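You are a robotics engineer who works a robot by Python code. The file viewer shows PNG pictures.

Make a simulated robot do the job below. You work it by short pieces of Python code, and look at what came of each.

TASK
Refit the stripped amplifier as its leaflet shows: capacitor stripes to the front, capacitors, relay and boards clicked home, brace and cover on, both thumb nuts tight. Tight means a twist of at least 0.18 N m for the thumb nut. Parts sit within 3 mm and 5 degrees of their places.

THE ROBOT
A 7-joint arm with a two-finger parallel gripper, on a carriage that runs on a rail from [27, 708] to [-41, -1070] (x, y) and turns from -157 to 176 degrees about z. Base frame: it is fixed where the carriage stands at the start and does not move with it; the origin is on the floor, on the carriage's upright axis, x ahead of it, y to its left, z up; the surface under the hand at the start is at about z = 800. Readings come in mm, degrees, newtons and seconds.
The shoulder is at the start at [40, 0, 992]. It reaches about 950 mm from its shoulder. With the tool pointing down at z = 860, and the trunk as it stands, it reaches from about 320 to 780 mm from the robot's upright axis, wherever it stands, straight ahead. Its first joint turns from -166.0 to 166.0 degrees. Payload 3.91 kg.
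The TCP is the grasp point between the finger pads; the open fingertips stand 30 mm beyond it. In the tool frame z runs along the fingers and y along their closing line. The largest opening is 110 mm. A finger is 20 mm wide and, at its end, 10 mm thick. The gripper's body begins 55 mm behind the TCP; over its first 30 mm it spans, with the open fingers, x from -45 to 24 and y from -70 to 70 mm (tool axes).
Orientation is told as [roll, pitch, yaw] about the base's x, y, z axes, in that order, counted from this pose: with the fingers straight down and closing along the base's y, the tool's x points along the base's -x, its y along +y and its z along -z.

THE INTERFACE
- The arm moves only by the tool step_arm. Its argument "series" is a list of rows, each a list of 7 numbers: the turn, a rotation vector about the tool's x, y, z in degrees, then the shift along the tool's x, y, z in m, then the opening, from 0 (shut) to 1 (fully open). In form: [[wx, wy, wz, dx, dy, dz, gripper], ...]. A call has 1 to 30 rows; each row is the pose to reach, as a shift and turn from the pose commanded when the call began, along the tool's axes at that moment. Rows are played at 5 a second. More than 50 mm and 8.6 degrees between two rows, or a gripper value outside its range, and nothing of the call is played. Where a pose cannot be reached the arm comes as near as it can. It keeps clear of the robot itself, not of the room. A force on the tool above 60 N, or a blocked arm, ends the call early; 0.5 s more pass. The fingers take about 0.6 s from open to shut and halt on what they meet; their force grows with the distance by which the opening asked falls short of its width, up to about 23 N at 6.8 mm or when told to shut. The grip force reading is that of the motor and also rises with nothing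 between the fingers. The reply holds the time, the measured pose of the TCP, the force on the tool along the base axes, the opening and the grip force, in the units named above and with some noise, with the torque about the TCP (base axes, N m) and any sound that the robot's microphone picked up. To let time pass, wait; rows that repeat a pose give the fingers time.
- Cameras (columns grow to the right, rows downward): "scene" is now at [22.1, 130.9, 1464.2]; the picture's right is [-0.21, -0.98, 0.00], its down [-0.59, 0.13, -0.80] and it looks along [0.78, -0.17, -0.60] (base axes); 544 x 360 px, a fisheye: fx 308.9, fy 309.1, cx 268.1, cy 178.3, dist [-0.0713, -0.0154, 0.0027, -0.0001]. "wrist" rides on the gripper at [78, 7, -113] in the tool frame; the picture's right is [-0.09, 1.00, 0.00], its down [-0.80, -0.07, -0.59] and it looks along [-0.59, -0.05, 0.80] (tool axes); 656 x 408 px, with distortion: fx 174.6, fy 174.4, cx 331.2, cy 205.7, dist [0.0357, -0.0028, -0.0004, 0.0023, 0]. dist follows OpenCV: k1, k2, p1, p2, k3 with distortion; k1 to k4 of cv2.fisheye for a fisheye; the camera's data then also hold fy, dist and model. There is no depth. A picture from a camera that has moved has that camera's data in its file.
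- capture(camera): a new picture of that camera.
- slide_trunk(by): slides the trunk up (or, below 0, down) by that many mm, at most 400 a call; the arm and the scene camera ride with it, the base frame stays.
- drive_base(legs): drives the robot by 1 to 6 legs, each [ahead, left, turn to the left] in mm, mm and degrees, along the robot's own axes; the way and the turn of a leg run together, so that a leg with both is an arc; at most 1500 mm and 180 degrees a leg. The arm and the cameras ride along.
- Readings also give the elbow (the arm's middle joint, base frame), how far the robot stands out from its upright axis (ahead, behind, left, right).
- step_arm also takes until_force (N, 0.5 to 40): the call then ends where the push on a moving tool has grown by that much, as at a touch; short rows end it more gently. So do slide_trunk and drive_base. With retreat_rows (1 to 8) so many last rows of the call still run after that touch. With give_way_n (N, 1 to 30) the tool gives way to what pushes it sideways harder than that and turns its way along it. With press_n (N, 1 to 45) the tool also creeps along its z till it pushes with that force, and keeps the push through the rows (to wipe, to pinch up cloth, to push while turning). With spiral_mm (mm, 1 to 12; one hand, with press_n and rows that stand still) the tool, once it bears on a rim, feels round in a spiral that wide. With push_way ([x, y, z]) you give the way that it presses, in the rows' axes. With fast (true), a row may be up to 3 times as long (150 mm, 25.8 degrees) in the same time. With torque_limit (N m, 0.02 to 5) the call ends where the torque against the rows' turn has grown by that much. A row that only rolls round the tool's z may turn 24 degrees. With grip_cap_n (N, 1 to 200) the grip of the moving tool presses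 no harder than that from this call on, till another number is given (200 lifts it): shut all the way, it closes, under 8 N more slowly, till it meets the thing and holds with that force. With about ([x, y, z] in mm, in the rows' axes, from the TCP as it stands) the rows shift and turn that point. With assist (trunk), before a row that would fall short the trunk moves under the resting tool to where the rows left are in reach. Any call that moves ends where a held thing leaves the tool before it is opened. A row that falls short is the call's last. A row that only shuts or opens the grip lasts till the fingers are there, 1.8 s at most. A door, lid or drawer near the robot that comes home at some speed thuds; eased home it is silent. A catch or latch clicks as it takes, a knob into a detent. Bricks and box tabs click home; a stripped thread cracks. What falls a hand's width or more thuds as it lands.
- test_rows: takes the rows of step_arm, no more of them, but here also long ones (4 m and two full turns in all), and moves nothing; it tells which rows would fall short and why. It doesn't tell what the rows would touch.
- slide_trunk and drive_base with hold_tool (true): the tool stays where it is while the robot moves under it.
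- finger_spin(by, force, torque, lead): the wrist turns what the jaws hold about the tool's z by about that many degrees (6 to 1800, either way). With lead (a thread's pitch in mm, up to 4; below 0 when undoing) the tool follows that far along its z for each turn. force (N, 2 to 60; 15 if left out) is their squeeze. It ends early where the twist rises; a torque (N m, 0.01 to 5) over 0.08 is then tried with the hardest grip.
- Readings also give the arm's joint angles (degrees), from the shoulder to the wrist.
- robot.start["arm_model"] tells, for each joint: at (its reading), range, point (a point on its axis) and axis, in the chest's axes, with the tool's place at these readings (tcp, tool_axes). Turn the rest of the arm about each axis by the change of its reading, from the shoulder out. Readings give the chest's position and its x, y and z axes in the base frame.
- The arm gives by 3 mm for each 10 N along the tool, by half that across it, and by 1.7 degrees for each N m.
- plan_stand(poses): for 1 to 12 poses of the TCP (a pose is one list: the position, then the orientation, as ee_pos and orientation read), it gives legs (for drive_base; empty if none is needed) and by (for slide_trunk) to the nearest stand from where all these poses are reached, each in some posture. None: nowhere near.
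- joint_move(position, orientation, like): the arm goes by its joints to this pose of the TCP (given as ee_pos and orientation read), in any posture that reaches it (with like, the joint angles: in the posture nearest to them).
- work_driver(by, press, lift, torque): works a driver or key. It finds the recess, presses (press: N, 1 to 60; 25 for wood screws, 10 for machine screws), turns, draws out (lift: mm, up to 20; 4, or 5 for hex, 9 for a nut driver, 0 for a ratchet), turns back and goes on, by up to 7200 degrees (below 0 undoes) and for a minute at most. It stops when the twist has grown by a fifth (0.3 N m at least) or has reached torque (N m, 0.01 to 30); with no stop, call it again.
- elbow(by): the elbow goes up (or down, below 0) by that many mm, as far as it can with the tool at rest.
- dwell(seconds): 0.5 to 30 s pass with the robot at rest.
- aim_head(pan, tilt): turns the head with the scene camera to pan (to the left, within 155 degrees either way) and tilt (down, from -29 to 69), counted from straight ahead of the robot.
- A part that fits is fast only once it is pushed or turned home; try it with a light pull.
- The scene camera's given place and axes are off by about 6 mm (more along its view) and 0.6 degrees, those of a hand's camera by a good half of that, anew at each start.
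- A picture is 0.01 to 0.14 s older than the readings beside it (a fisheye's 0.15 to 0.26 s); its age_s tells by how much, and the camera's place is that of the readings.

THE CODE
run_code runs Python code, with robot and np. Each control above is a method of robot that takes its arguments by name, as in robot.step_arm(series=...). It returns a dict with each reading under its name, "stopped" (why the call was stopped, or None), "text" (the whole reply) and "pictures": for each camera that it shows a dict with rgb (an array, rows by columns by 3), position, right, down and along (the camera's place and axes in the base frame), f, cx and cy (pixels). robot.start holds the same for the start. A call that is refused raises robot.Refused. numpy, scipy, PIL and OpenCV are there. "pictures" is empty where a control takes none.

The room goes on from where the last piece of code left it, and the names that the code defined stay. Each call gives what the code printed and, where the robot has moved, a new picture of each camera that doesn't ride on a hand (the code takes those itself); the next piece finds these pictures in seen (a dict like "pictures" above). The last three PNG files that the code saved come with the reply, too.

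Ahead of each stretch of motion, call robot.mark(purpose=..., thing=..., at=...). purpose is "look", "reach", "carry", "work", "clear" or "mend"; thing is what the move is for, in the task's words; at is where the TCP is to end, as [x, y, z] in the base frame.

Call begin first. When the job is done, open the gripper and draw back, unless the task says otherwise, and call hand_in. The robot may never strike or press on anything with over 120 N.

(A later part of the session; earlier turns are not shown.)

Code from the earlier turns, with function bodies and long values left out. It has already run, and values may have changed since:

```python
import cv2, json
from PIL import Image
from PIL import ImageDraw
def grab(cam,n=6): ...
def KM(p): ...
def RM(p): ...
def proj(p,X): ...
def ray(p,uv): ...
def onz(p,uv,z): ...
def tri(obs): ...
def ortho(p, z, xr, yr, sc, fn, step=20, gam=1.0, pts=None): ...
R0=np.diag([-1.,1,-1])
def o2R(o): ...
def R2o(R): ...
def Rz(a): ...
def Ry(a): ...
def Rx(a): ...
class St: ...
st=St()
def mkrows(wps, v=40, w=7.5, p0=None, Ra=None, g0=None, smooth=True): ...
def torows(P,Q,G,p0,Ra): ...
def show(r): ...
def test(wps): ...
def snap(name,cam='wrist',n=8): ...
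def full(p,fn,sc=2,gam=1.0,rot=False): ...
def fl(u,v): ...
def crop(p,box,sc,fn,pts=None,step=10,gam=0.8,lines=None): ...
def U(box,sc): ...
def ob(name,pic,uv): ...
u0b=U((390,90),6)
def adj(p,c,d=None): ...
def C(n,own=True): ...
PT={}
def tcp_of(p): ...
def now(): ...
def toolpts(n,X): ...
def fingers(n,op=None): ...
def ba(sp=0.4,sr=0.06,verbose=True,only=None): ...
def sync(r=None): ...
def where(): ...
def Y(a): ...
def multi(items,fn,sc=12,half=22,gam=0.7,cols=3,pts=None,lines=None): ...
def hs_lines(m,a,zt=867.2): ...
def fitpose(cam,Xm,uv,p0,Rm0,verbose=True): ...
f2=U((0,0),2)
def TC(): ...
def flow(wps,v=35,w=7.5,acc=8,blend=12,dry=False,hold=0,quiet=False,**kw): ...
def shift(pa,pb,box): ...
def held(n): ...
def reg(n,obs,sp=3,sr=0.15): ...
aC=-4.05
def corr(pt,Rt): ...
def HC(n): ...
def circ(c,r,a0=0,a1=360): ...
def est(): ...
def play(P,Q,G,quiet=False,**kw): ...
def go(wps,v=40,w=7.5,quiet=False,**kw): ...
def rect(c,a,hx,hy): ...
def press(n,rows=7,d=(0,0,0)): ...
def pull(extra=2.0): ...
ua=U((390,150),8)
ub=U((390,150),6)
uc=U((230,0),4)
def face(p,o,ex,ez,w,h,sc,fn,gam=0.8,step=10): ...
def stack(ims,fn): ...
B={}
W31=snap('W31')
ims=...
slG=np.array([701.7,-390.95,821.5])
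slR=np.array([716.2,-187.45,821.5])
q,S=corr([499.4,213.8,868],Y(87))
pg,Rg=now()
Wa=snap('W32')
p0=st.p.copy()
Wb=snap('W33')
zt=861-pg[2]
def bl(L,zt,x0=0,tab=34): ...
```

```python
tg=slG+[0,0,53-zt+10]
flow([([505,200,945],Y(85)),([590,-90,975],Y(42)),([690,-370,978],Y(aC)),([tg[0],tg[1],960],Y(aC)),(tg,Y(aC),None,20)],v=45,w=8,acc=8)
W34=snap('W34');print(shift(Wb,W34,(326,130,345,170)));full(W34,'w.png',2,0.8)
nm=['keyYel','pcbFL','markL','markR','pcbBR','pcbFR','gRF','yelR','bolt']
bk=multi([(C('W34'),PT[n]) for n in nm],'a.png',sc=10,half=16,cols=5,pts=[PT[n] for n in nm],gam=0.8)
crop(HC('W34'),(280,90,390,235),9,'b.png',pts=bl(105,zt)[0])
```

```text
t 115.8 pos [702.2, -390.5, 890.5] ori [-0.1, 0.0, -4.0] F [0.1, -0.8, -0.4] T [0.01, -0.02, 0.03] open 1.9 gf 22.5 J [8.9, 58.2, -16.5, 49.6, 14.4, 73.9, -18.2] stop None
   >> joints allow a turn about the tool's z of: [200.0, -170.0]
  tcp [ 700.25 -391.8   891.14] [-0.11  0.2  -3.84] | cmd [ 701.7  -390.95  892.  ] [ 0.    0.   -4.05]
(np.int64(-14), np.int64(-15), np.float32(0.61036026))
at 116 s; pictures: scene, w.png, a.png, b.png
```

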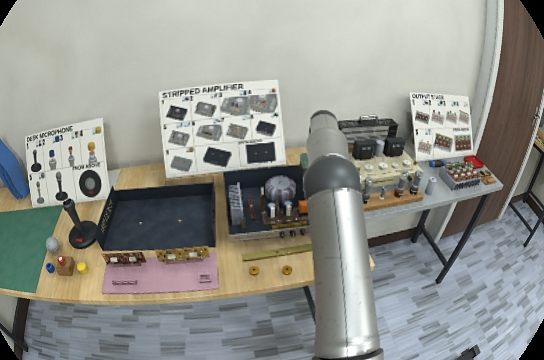

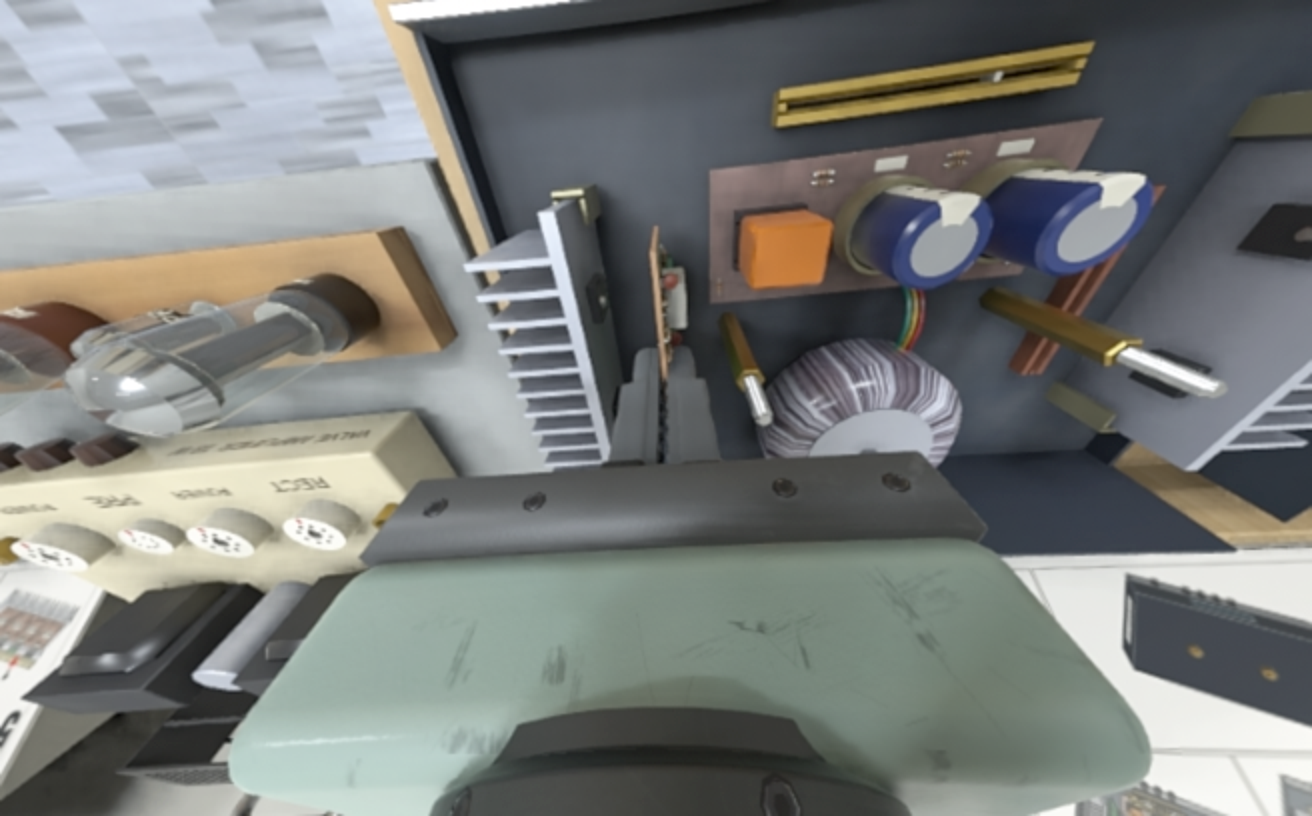

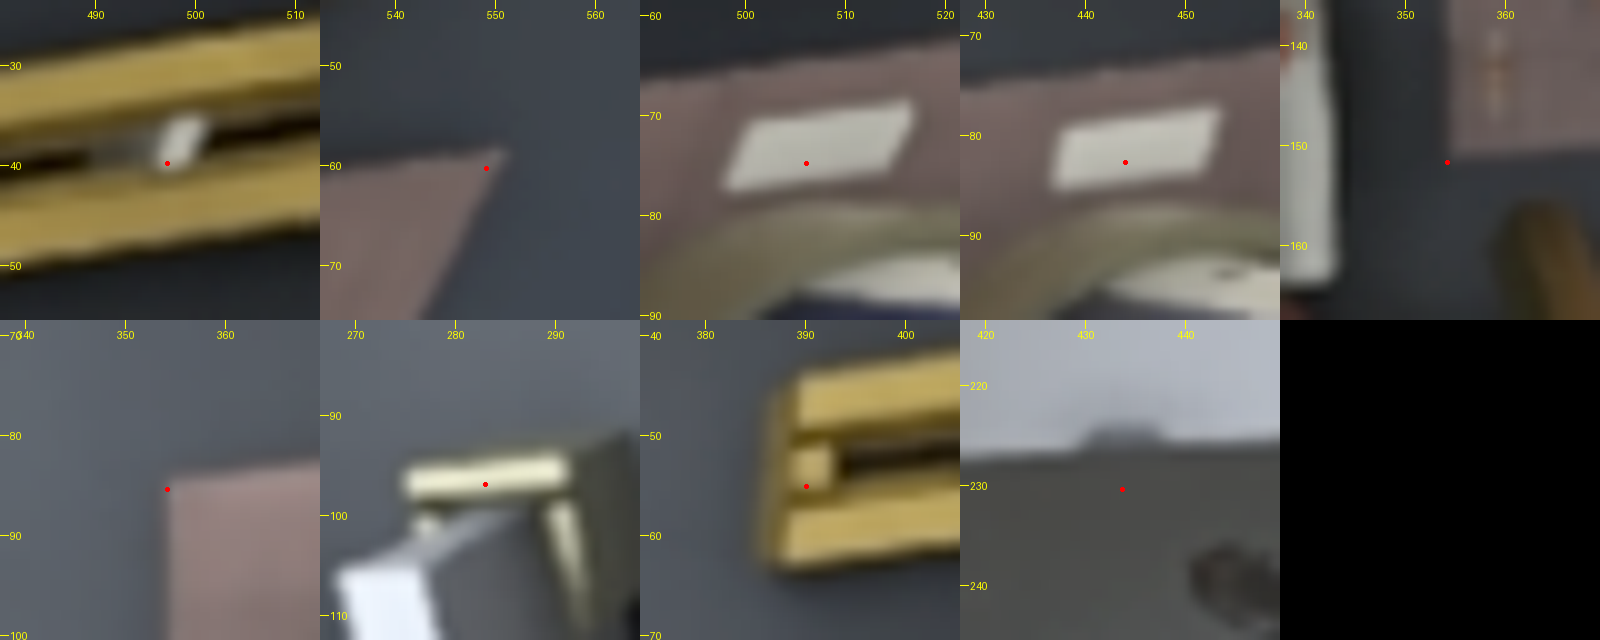

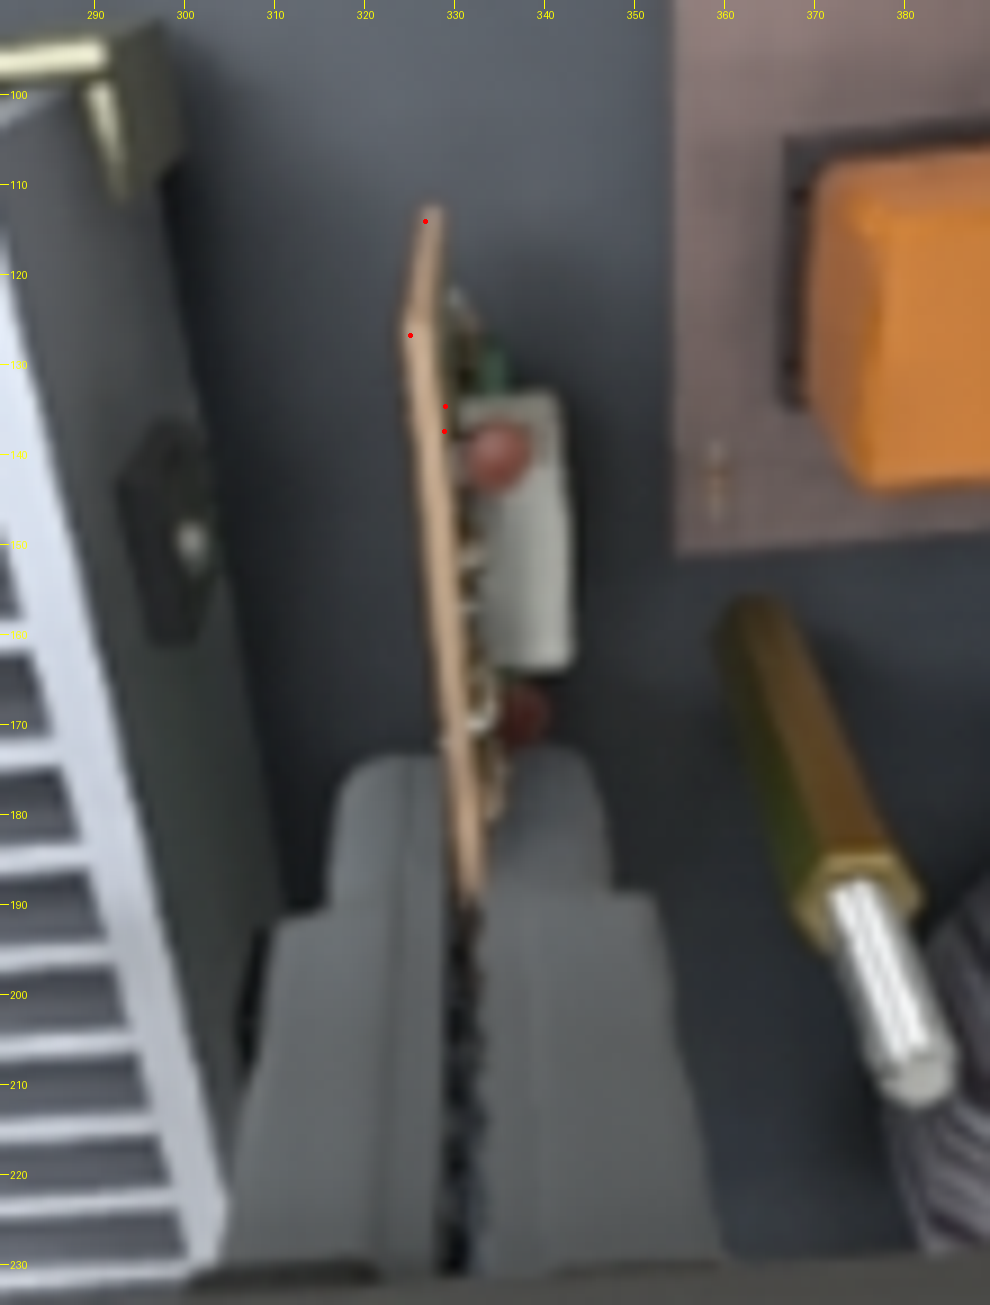

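```python
o={n:bk(*q) for n,q in dict(keyYel=(182,144),pcbFL=(509,148),markL=(819,147),markR=(1135,149),pcbBR=(1449,156),pcbFR=(168,479),gRF=(487,477),yelR=(813,469)).items()}
reg('W34',o,2,0.08)
for k,v in o.items(): ob(k,'W34',v)
def align(n,off,target,yaw):
    p,R=held(n);b=p+R@R0@np.array(off,float);Rt=Y(yaw);pt=np.array(target)-Rt@R0@np.array(off,float)
    print('tip',b,'err',b-target,'ori',R2o(R));return st.p+(pt-p),Rt@R.T@st.R
q,S=align('W34',[-0.9,0.3,zt-53],slG,aC+0.2)
ortho(C('W34'),862.5,(645,695),(-310,-215),14,'a.png',5)
robot.mark(purpose='work',thing='green board',at=[702.5,-391,873])
r=go([(q+[0,0,3],S,None,4),(q+[0,0,-5],None,None,2.5)],until_force=6)
```

```text
W34 reg [-0.02 -0.02 -0.11  0.65 -0.18 -0.53] res 0.14 0.28
tip [ 699.85 -391.9   830.14] err [-1.85 -0.95  8.64] ori [-0.12  0.18 -3.94]
t 117.3 pos [703.7, -389.8, 879.4] ori [-0.1, 0.0, -4.0] F [-2.9, -1.2, 1.9] T [0.0, 0.12, 0.0] open 1.9 gf 23.2 J [9.0, 59.3, -16.2, 49.6, 14.6, 72.7, -18.1] stop None
   >> joints allow a turn about the tool's z of: [200.0, -170.0]
  tcp [ 703.88 -391.94  878.89] [-0.01  0.01 -4.14] | cmd [ 703.35 -390.11  878.36] [ 0.12 -0.18 -3.96]
at 117 s; pictures: scene, a.png
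```

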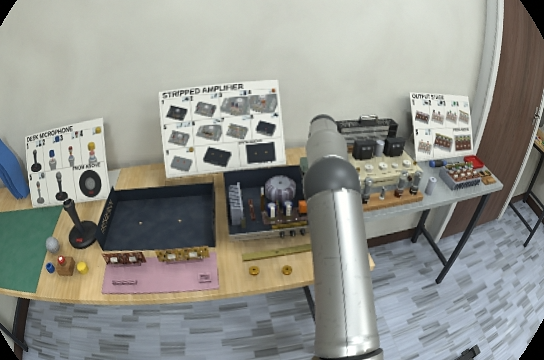

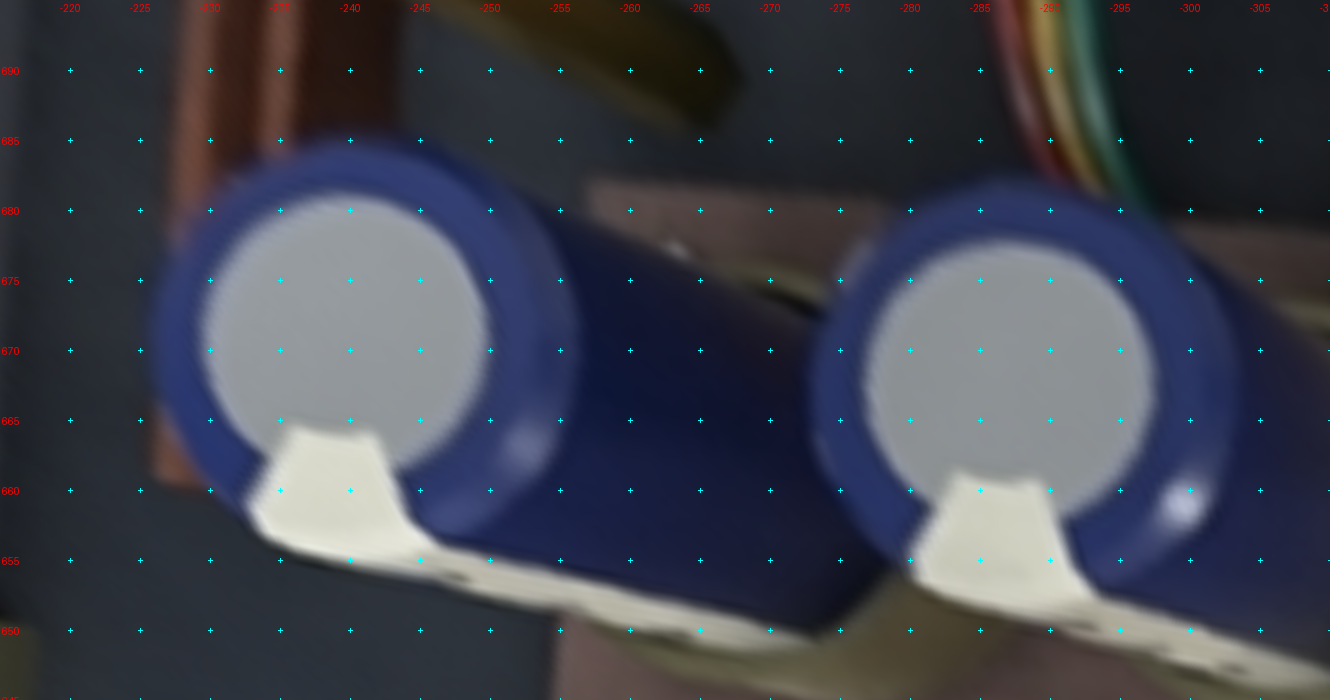

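```python
r=press(22,7,(-1.0,-0.3,0))
if 'snap' in r['text'] or 'click' in r['text']: pull()
W35=snap('W35');crop(HC('W35'),(280,90,390,235),9,'b.png',pts=bl(105,zt)[0])
```

```text
t 118.9 pos [703.1, -390.4, 873.5] ori [0.0, -0.2, -3.9] F [-1.9, -1.8, 20.1] T [0.06, 0.33, 0.0] open 1.9 gf 22.8 J [9.0, 59.6, -16.1, 50.0, 14.5, 71.9, -18.2] stop None
   >> mean force: [-1.23, -1.76, 17.48] | joints allow a turn about the tool's z of: [200.0, -170.0] | heard: snap
  tcp [ 702.15 -389.96  873.55] [ 0.14 -0.19 -3.9 ] | cmd [ 702.35 -390.41  878.36] [ 0.12 -0.18 -3.96]
t 119.6 pos [703.1, -390.4, 873.5] ori [0.0, -0.1, -3.9] F [-4.0, -2.7, 1.9] T [-0.06, 0.04, -0.03] open 1.9 gf 23.0 J [9.0, 59.4, -16.0, 50.2, 14.5, 71.9, -18.1] stop None
   >> joints allow a turn about the tool's z of: [200.0, -170.0]
  tcp [ 702.29 -389.94  873.54] [ 0.17 -0.12 -3.94] | cmd [ 702.35 -390.41  875.55] [ 0.12 -0.18 -3.96]
t 120.1 pos [703.1, -390.4, 873.5] ori [0.0, -0.1, -3.9] F [-4.3, -1.2, -3.2] T [-0.08, -0.05, -0.06] open 1.9 gf 23.1 J [9.0, 59.3, -16.0, 50.3, 14.5, 71.9, -18.2] stop None
   >> joints allow a turn about the tool's z of: [200.0, -170.0]
  tcp [ 702.27 -389.95  873.52] [ 0.21 -0.1  -3.93] | cmd [ 702.35 -390.41  878.05] [ 0.12 -0.18 -3.96]
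at 120 s; pictures: scene, b.png
```

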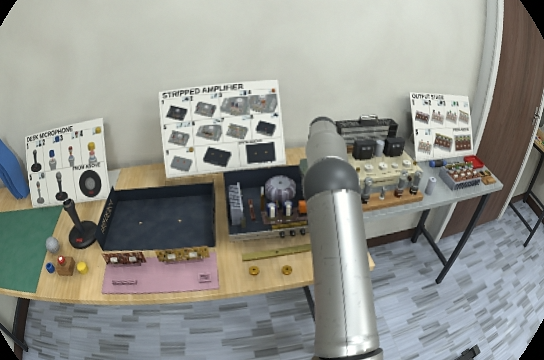

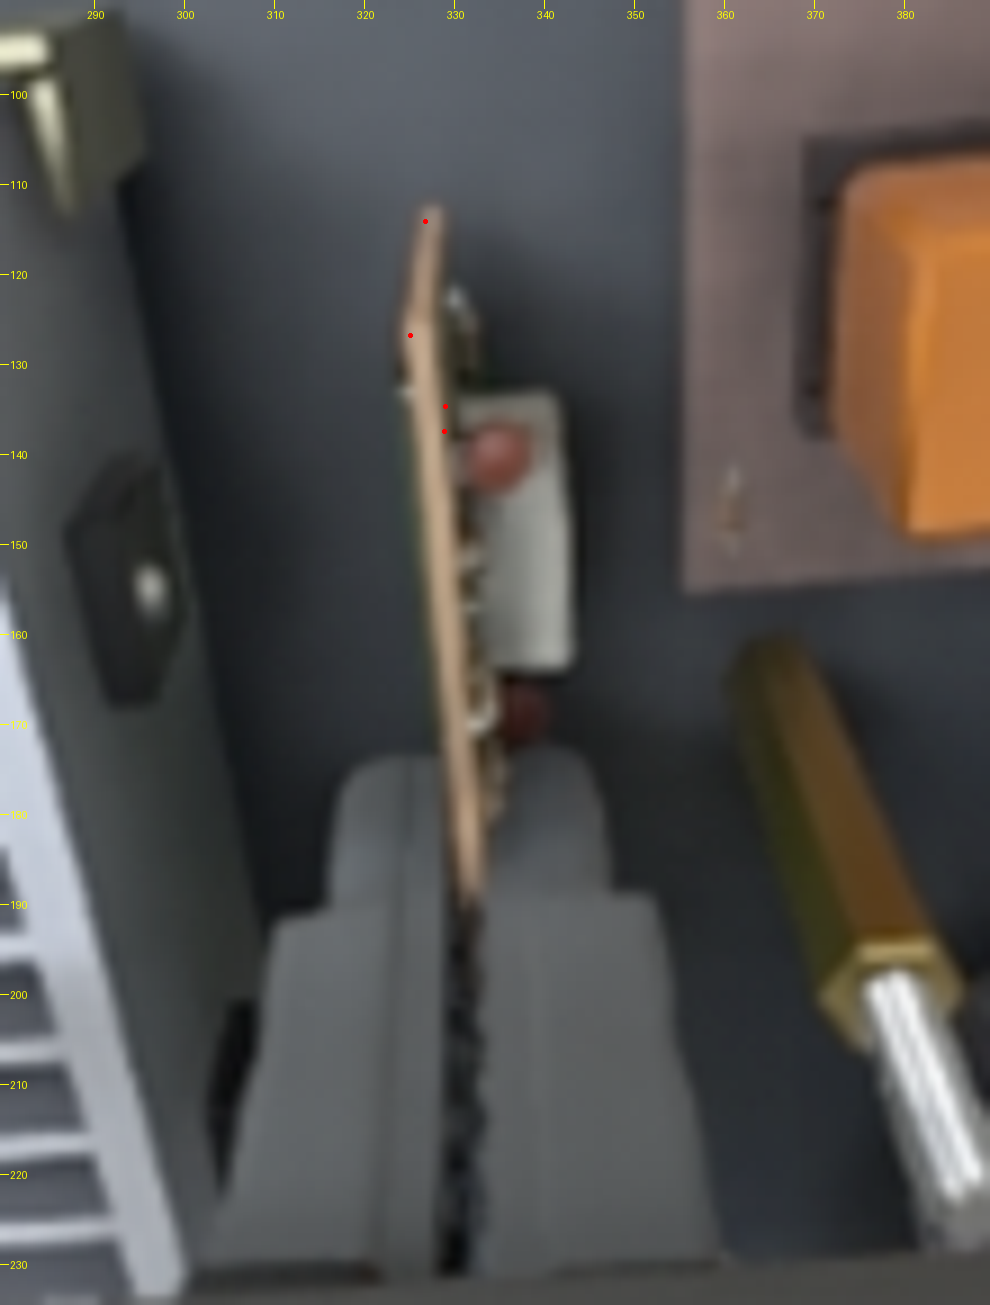

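```python
print('mic top',tri([(C('W3'),fl(62,482)),(C('S0'),(123,195))]))
robot.mark(purpose='clear',thing='green board',at=[702,-391,945])
go([(st.p+[-0.5,-0.5,-1.5],None,13)],quiet=True)
st.p=st.p+[0,0,-2]
robot.mark(purpose='reach',thing='red board',at=[565,210,868])
flow([([702,-391,950],None,13),([620,-90,955],Y(-50),24),([565,209.8,925],Y(-92.7),28),([565,209.8,903],Y(-92.7),28)],v=48,w=8.4,acc=10,blend=10)
W36=snap('W36');S36=snap('S36','scene');full(W36,'w.png',2,0.8);ortho(C('W36'),861,(525,600),(130,290),8,'a.png',10)
crop(S36,(215,160,360,255),9,'b.png')
```

```text
mic top (array([723.03, 416.9 , 932.58]), [[-1.0, -0.7], [-0.1, -0.3]])
  tcp [ 702.36 -391.21  873.28] [ 0.04 -0.06 -3.96] | cmd [ 701.85 -390.91  876.55] [ 0.12 -0.18 -3.96]
t 125.1 pos [565.6, 210.5, 901.3] ori [0.0, 0.0, -92.6] F [-0.8, 0.0, 0.9] T [-0.01, 0.0, -0.01] open 26.7 gf 0.1 J [-51.8, 55.2, -30.0, 58.2, 25.6, 72.4, 117.6] stop None
   >> joints allow a turn about the tool's z of: [60.0, -320.0]
  tcp [566.66 211.43 903.38] [ -0.01   0.01 -92.66] | cmd [565.  209.8 903. ] [  0.    0.  -92.7]
at 125 s; pictures: scene, w.png, a.png, b.png
```

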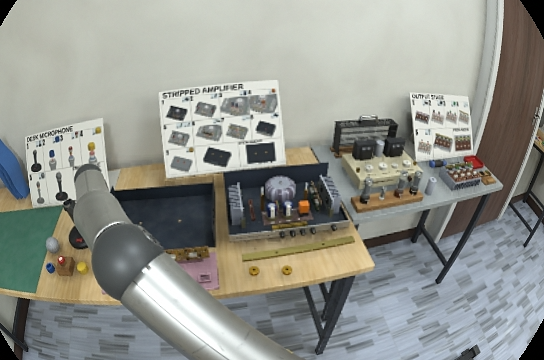

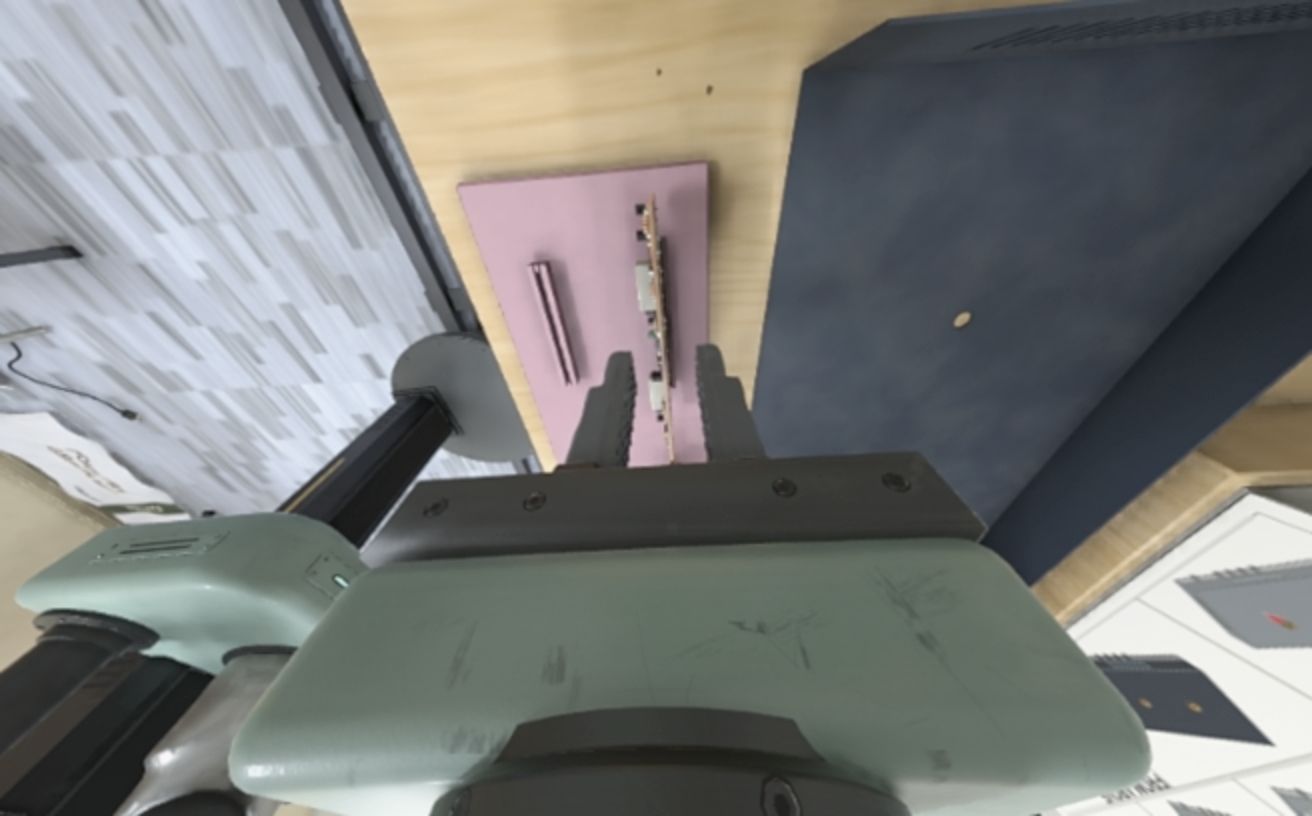

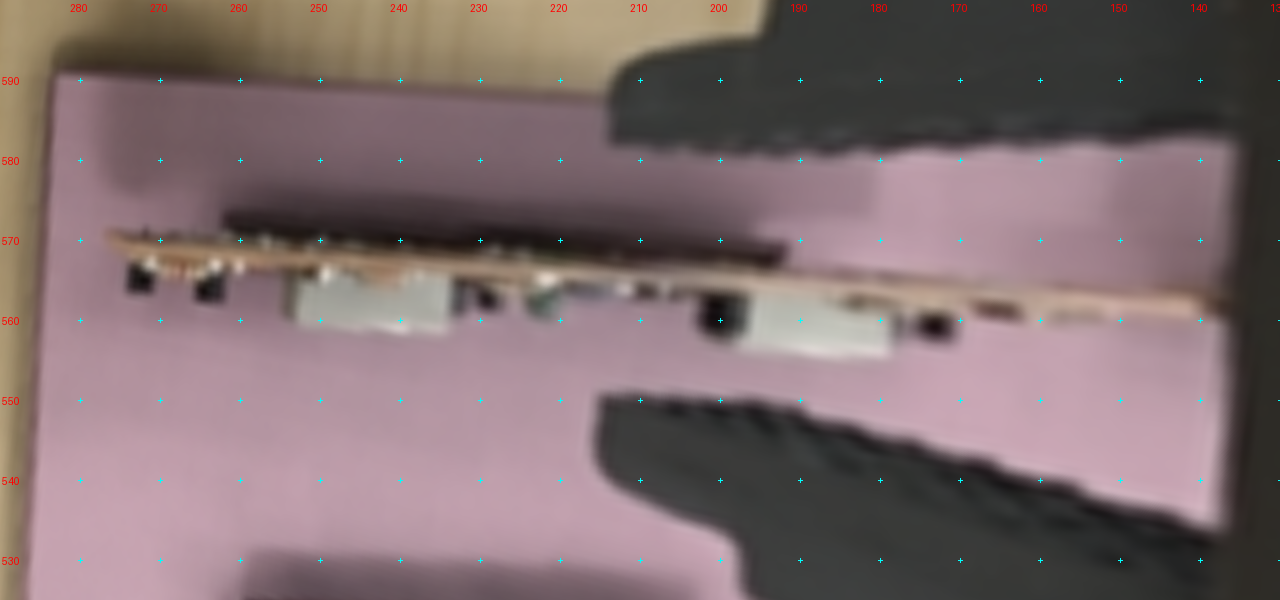

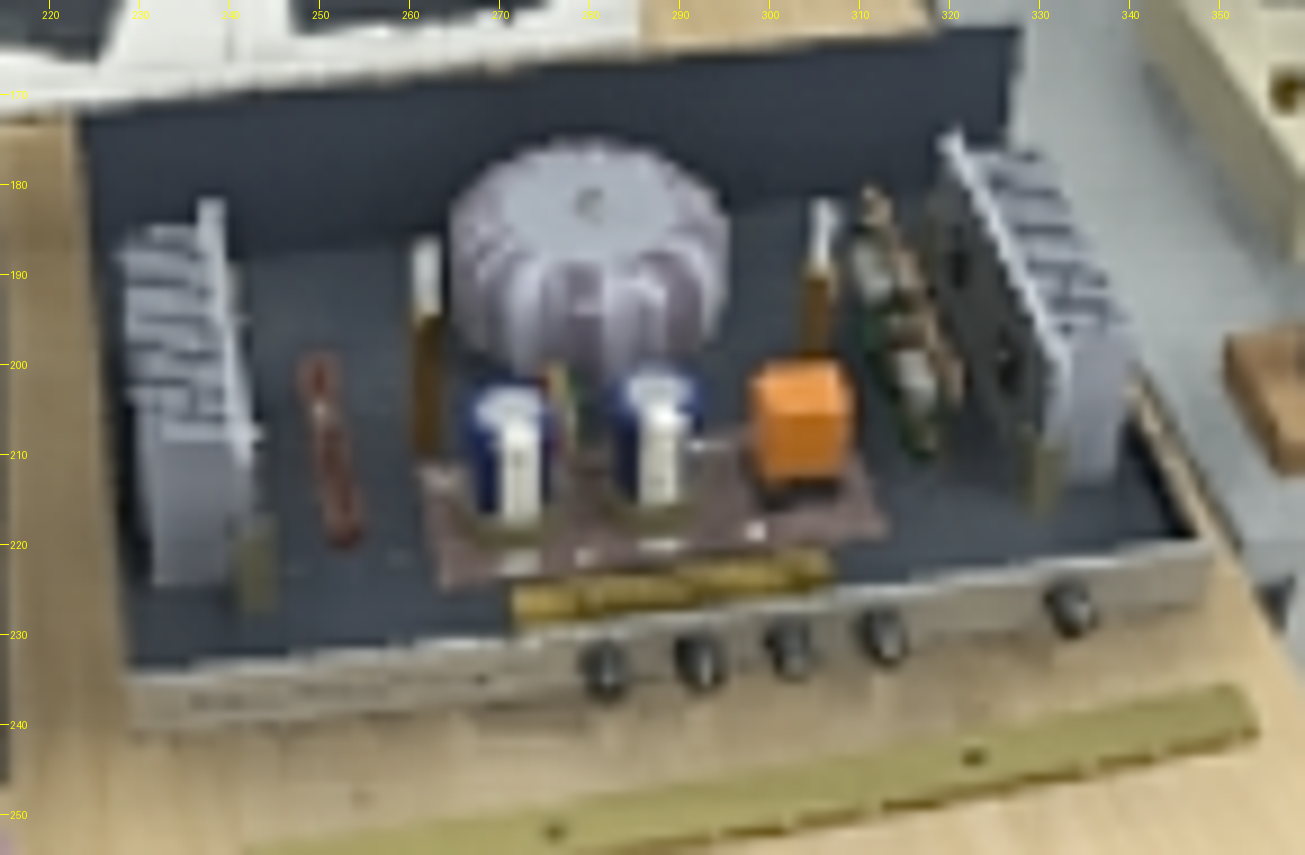

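```python
bk=multi([(C('W31'),PT['brTR']),(C('W31'),PT['covHoleL']),(C('W31'),PT['byTL']),(C('W36'),PT['brTL']),(C('W36'),PT['brTR']),(C('W36'),PT['covHoleL']),(C('W36'),PT['spot4']),(C('W36'),PT['covNL_bot'])],'a.png',sc=8,half=24,cols=4,pts=[PT[k] for k in('brTR','brTL','brBR','covHoleL','spot4','byTL','covNL_bot')],gam=0.8)
```

```text
at 125 s; pictures: a.png
```

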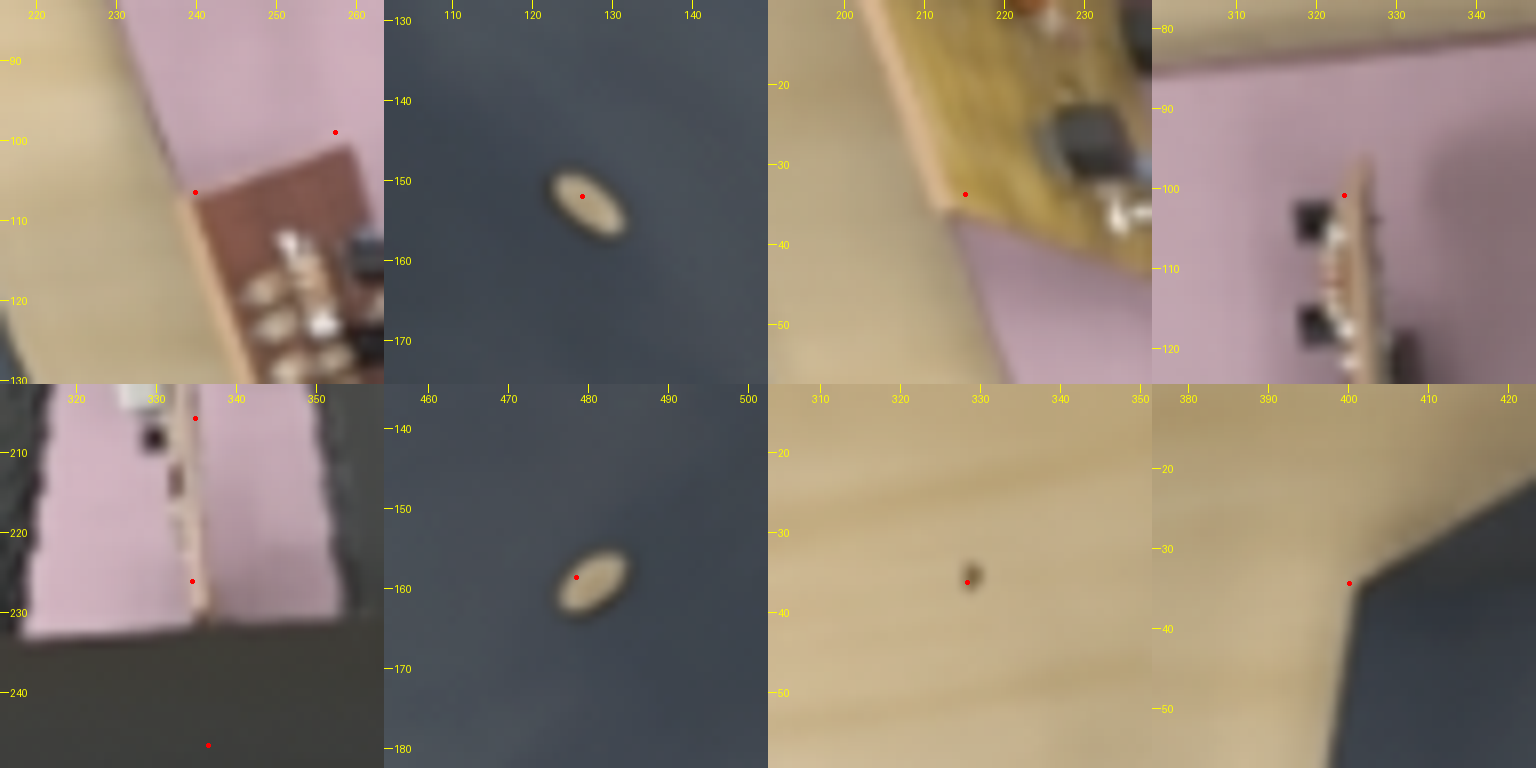

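```python
q,S=corr([565.7,210,868],Y(-93.0))
flow([(q,S,24)],v=20,acc=8)
go([(st.p,None,0)]);pg,Rg=now()
Wa=snap('W37');zt=861-pg[2]
robot.mark(purpose='carry',thing='red board',at=[716.2,-187.5,873])
p0=st.p.copy();tg=slR+[0,0,53-zt+10]
flow([(p0+[0,0,22],None,0,10),([570,200,945],Y(-90)),([640,10,962],Y(-45)),([712,-175,962],Y(aC)),([tg[0],tg[1],950],Y(aC)),(tg,Y(aC),None,20)],v=42,w=8,acc=8,blend=8)
W38=snap('W38');full(W38,'w.png',2,0.8)
nm=['keyYel','pcbFL','markL','markR','pcbBL','pcbFR','gLF','yelR','spot1','spot2']
bk=multi([(C('W38'),PT[n]) for n in nm],'a.png',sc=10,half=16,cols=5,pts=[PT[n] for n in nm],gam=0.8)
crop(HC('W38'),(280,80,390,235),9,'b.png',pts=bl(130,zt,0,41)[0])
```

```text
t 126.4 pos [565.8, 210.2, 869.1] ori [0.0, 0.1, -93.1] F [0.3, 0.8, -0.3] T [-0.01, 0.05, 0.0] open 23.9 gf 0.1 J [-51.8, 56.9, -29.3, 60.6, 26.3, 68.5, 117.3] stop None
   >> joints allow a turn about the tool's z of: [60.0, -320.0]
  tcp [566.17 209.36 868.02] [ -0.09   0.14 -93.06] | cmd [564.25 208.76 868.03] [  0.01  -0.01 -93.04]
t 126.9 pos [565.9, 210.3, 869.2] ori [0.0, 0.1, -93.1] F [0.5, 0.3, 0.5] T [-0.03, -0.01, -0.02] open 1.8 gf 23.0 J [-51.8, 56.8, -29.4, 60.6, 26.3, 68.4, 117.3] stop None
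   >> mean force: [0.32, 0.16, 0.05] | joints allow a turn about the tool's z of: [60.0, -320.0]
  tcp [566.23 209.45 868.12] [ -0.06   0.14 -93.06] | cmd [564.25 208.76 868.03] [  0.01  -0.01 -93.04]
t 131.7 pos [716.5, -186.3, 891.2] ori [0.1, -0.2, -4.4] F [-0.5, 0.5, -0.4] T [0.03, -0.02, 0.0] open 1.8 gf 23.1 J [-8.4, 55.4, -15.8, 55.0, 13.8, 71.0, -1.1] stop None
   >> joints allow a turn about the tool's z of: [190.0, -190.0]
  tcp [ 716.04 -188.19  892.11] [ 0.06 -0.09 -4.34] | cmd [ 716.2  -187.45  891.62] [ 0.    0.   -4.05]
at 132 s; pictures: scene, w.png, a.png, b.png
```

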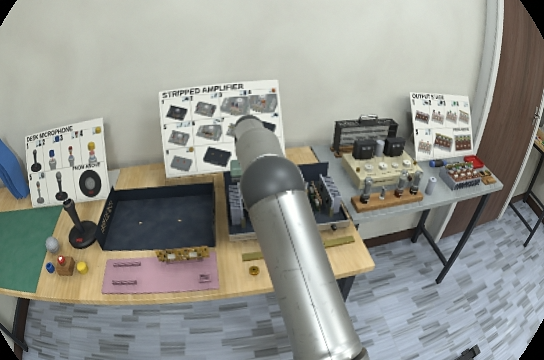

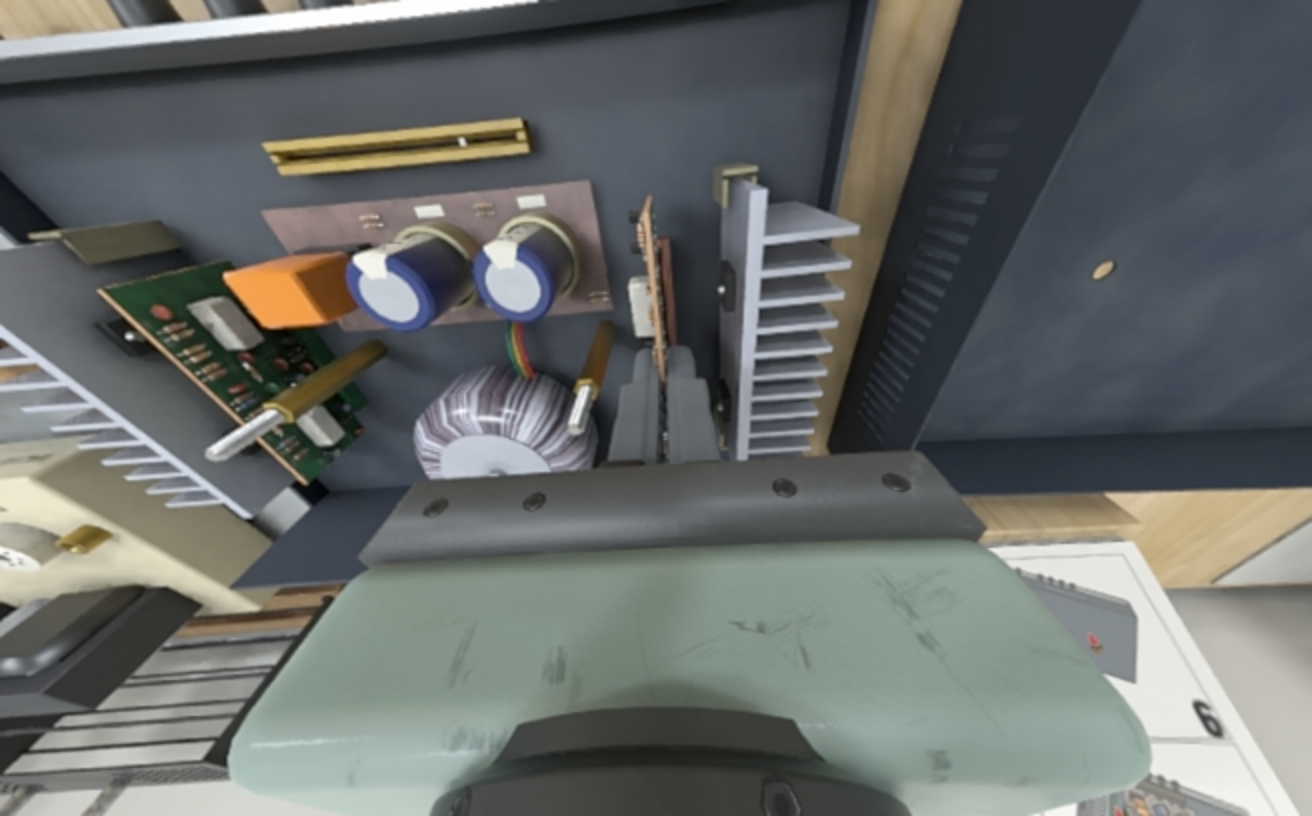

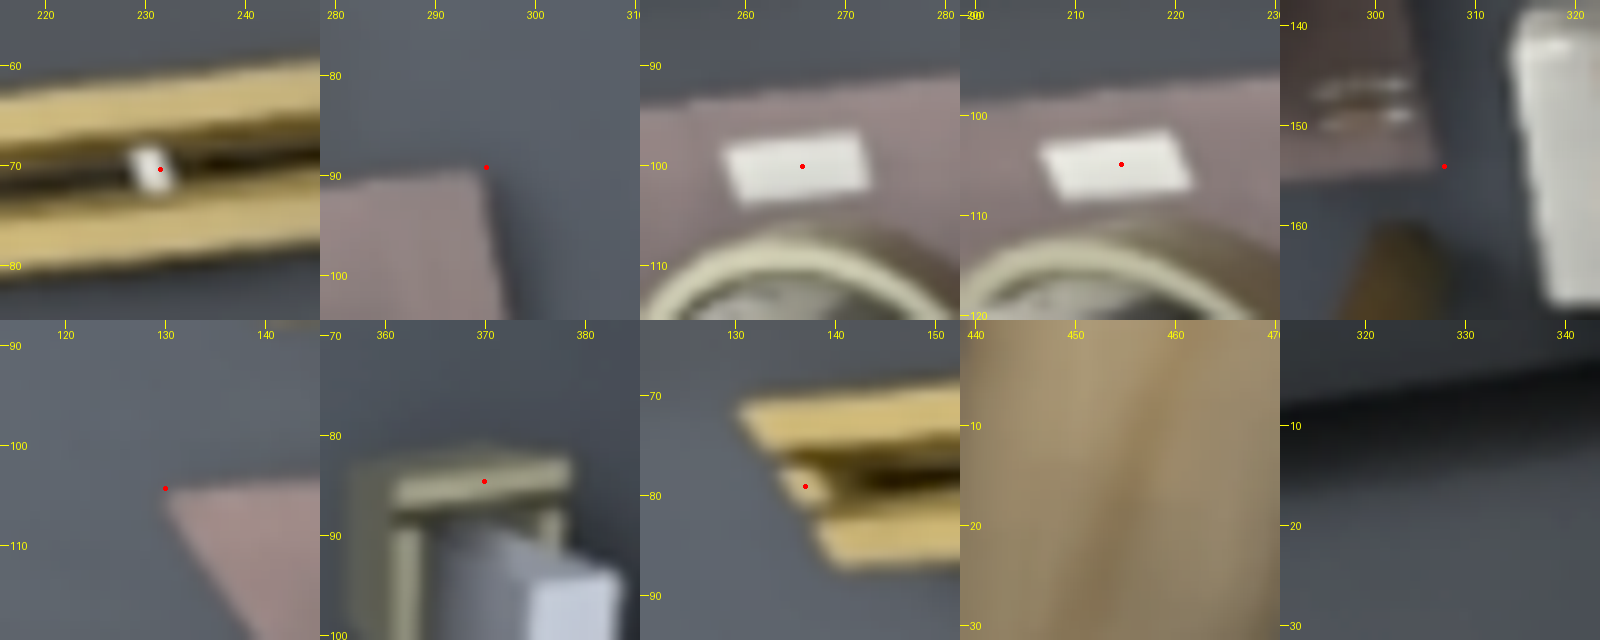

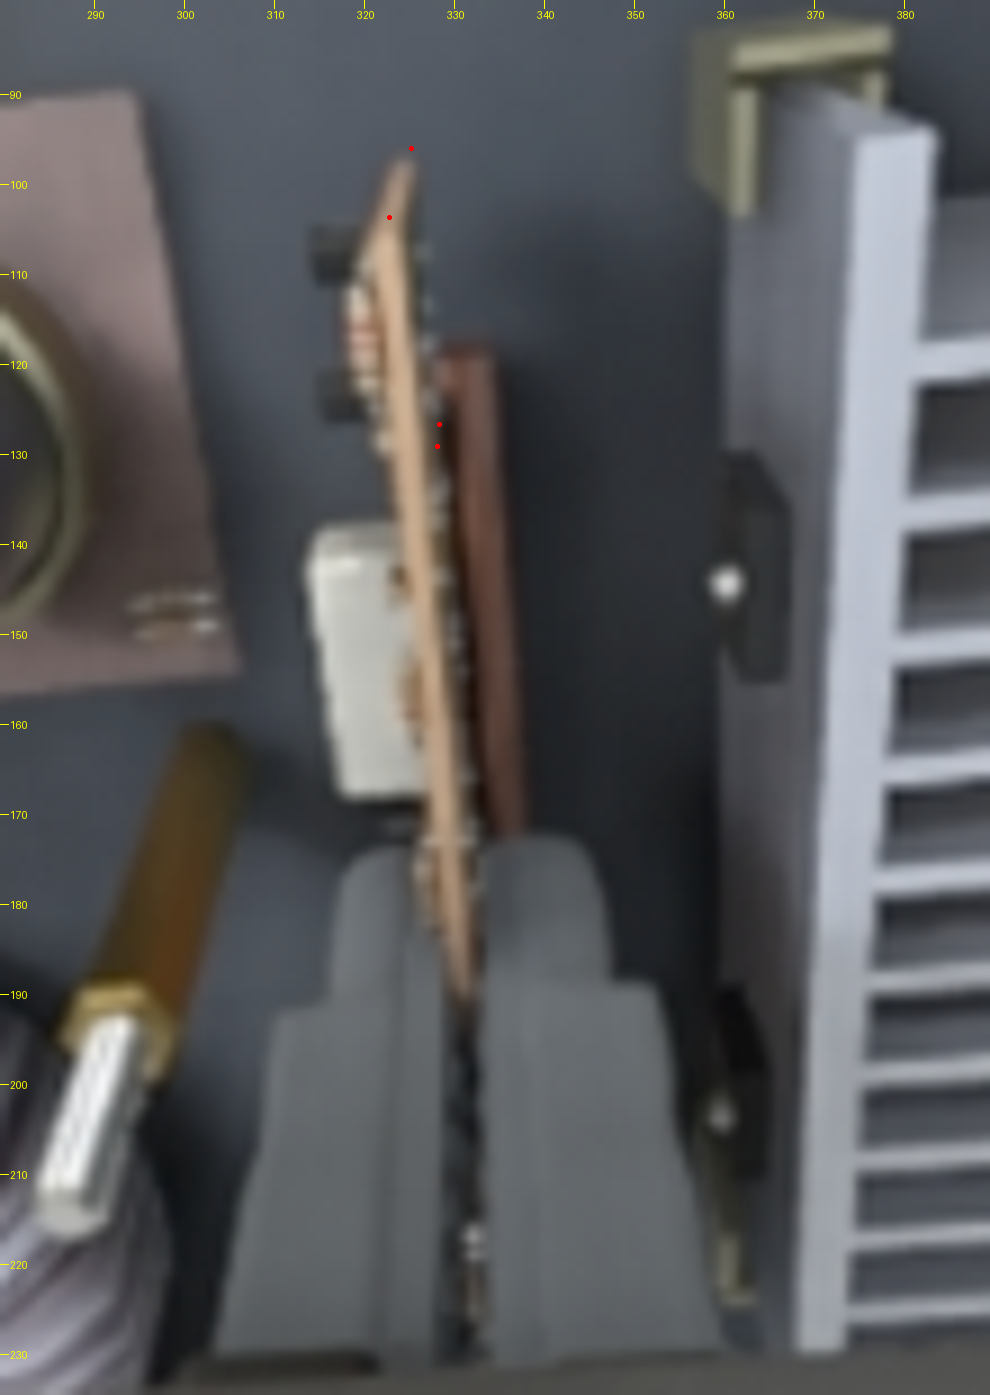

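```python
o={n:bk(*q) for n,q in dict(keyYel=(152,171),pcbFL=(481,170),markL=(797,168),markR=(1117,166),pcbBL=(1439,170),pcbFR=(162,491),gLF=(482,482),yelR=(803,486)).items()}
reg('W38',o,2,0.08)
for k,v in o.items(): ob(k,'W38',v)
q,S=align('W38',[0.8,-0.4,zt-53],slR,aC-0.1)
robot.mark(purpose='work',thing='red board',at=[715.5,-187,873])
r=go([(q+[0,0,3],S,None,4),(q+[0,0,-5],None,None,2.5)],until_force=6)
```

```text
W38 reg [-0.03  0.02 -0.01  0.03  0.51 -0.2 ] res 0.13 0.3
tip [ 716.87 -188.21  831.77] err [ 0.67 -0.76 10.27] ori [ 0.03 -0.07 -4.35]
t 133.3 pos [717.3, -186.0, 878.5] ori [0.2, -0.2, -4.0] F [-1.8, -0.4, 2.4] T [-0.02, 0.01, 0.03] open 1.8 gf 23.3 J [-8.4, 56.1, -15.5, 55.8, 13.8, 69.4, -1.6] stop None
   >> joints allow a turn about the tool's z of: [190.0, -190.0]
  tcp [ 716.23 -187.48  877.75] [ 0.11 -0.19 -3.95] | cmd [ 715.6  -186.67  876.35] [-0.02  0.07 -3.85]
at 133 s; pictures: scene
```

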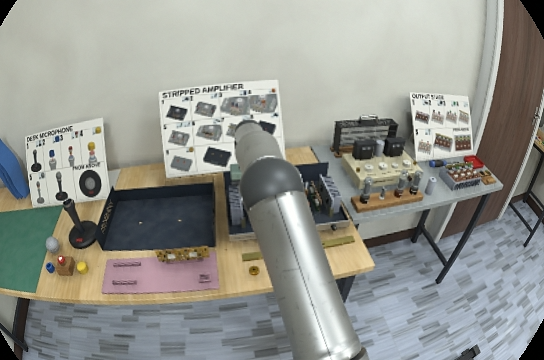

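```python
r=press(22,7,(-0.8,0,0))
if 'snap' in r['text']:
    r=pull(3.5)
    if r['ft_force'][2]<-1.8:
        robot.mark(purpose='clear',thing='red board',at=[716,-187,940])
        go([(st.p+[0,0,-1.5],None,13)],quiet=True);st.p[2]=now()[0][2]
        robot.mark(purpose='reach',thing='yellow board',at=[556,34,868])
        flow([([715,-187,942],None,13),([630,-70,945],Y(42),22),([556.5,34,925],Y(87.2),28),([556.5,34,903],Y(87.2),28)],v=40,w=8.4,acc=10,blend=8)
        W39=snap('W39');full(W39,'w.png',2,0.8);ortho(C('W39'),863,(525,600),(-55,120),8,'a.png',10)
        stack([face(C(n),[622.5,-283,821.3],Rz(aC)@[0,-1,0],Rz(aC)@[1,0,0],(-62,62),(-10,10),12,None,0.9,5) for n in('W13','W18','W34','W38')],'b.png')
```

```text
t 135.0 pos [715.4, -185.8, 873.3] ori [0.3, -0.1, -3.8] F [-2.2, 0.1, 19.2] T [0.2, 0.24, -0.03] open 1.7 gf 23.1 J [-8.2, 56.7, -15.2, 55.7, 13.9, 69.2, -1.7] stop None
   >> mean force: [-1.24, -0.91, 18.27] | joints allow a turn about the tool's z of: [190.0, -190.0] | heard: snap
  tcp [ 715.12 -186.86  871.87] [ 0.3  -0.01 -3.79] | cmd [ 714.8  -186.67  876.35] [-0.02  0.07 -3.85]
t 135.7 pos [715.4, -185.8, 873.3] ori [0.3, -0.1, -3.8] F [0.1, -0.2, -2.5] T [0.23, -0.06, -0.02] open 1.7 gf 23.0 J [-8.3, 56.3, -15.2, 56.1, 13.8, 69.1, -1.6] stop None
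   >> joints allow a turn about the tool's z of: [190.0, -190.0]
  tcp [ 715.17 -186.82  871.94] [ 0.28  0.02 -3.8 ] | cmd [ 714.8  -186.67  875.37] [-0.02  0.07 -3.85]
  tcp [ 714.89 -186.4   870.83] [ 0.14  0.04 -3.88] | cmd [ 714.8  -186.67  873.87] [-0.02  0.07 -3.85]
t 140.3 pos [556.0, 36.5, 903.8] ori [-0.1, -0.1, 87.3] F [1.4, 0.5, 0.0] T [-0.02, 0.0, 0.02] open 27.7 gf 0.1 J [-20.4, 36.1, 5.9, 87.8, -4.2, 56.2, -60.1] stop None
   >> joints allow a turn about the tool's z of: [270.0, -150.0]
  tcp [555.79  35.31 903.95] [-0.06  0.04 87.37] | cmd [556.5  34.  903. ] [ 0.   0.  87.2]
at 140 s; pictures: scene, w.png, a.png, b.png
```

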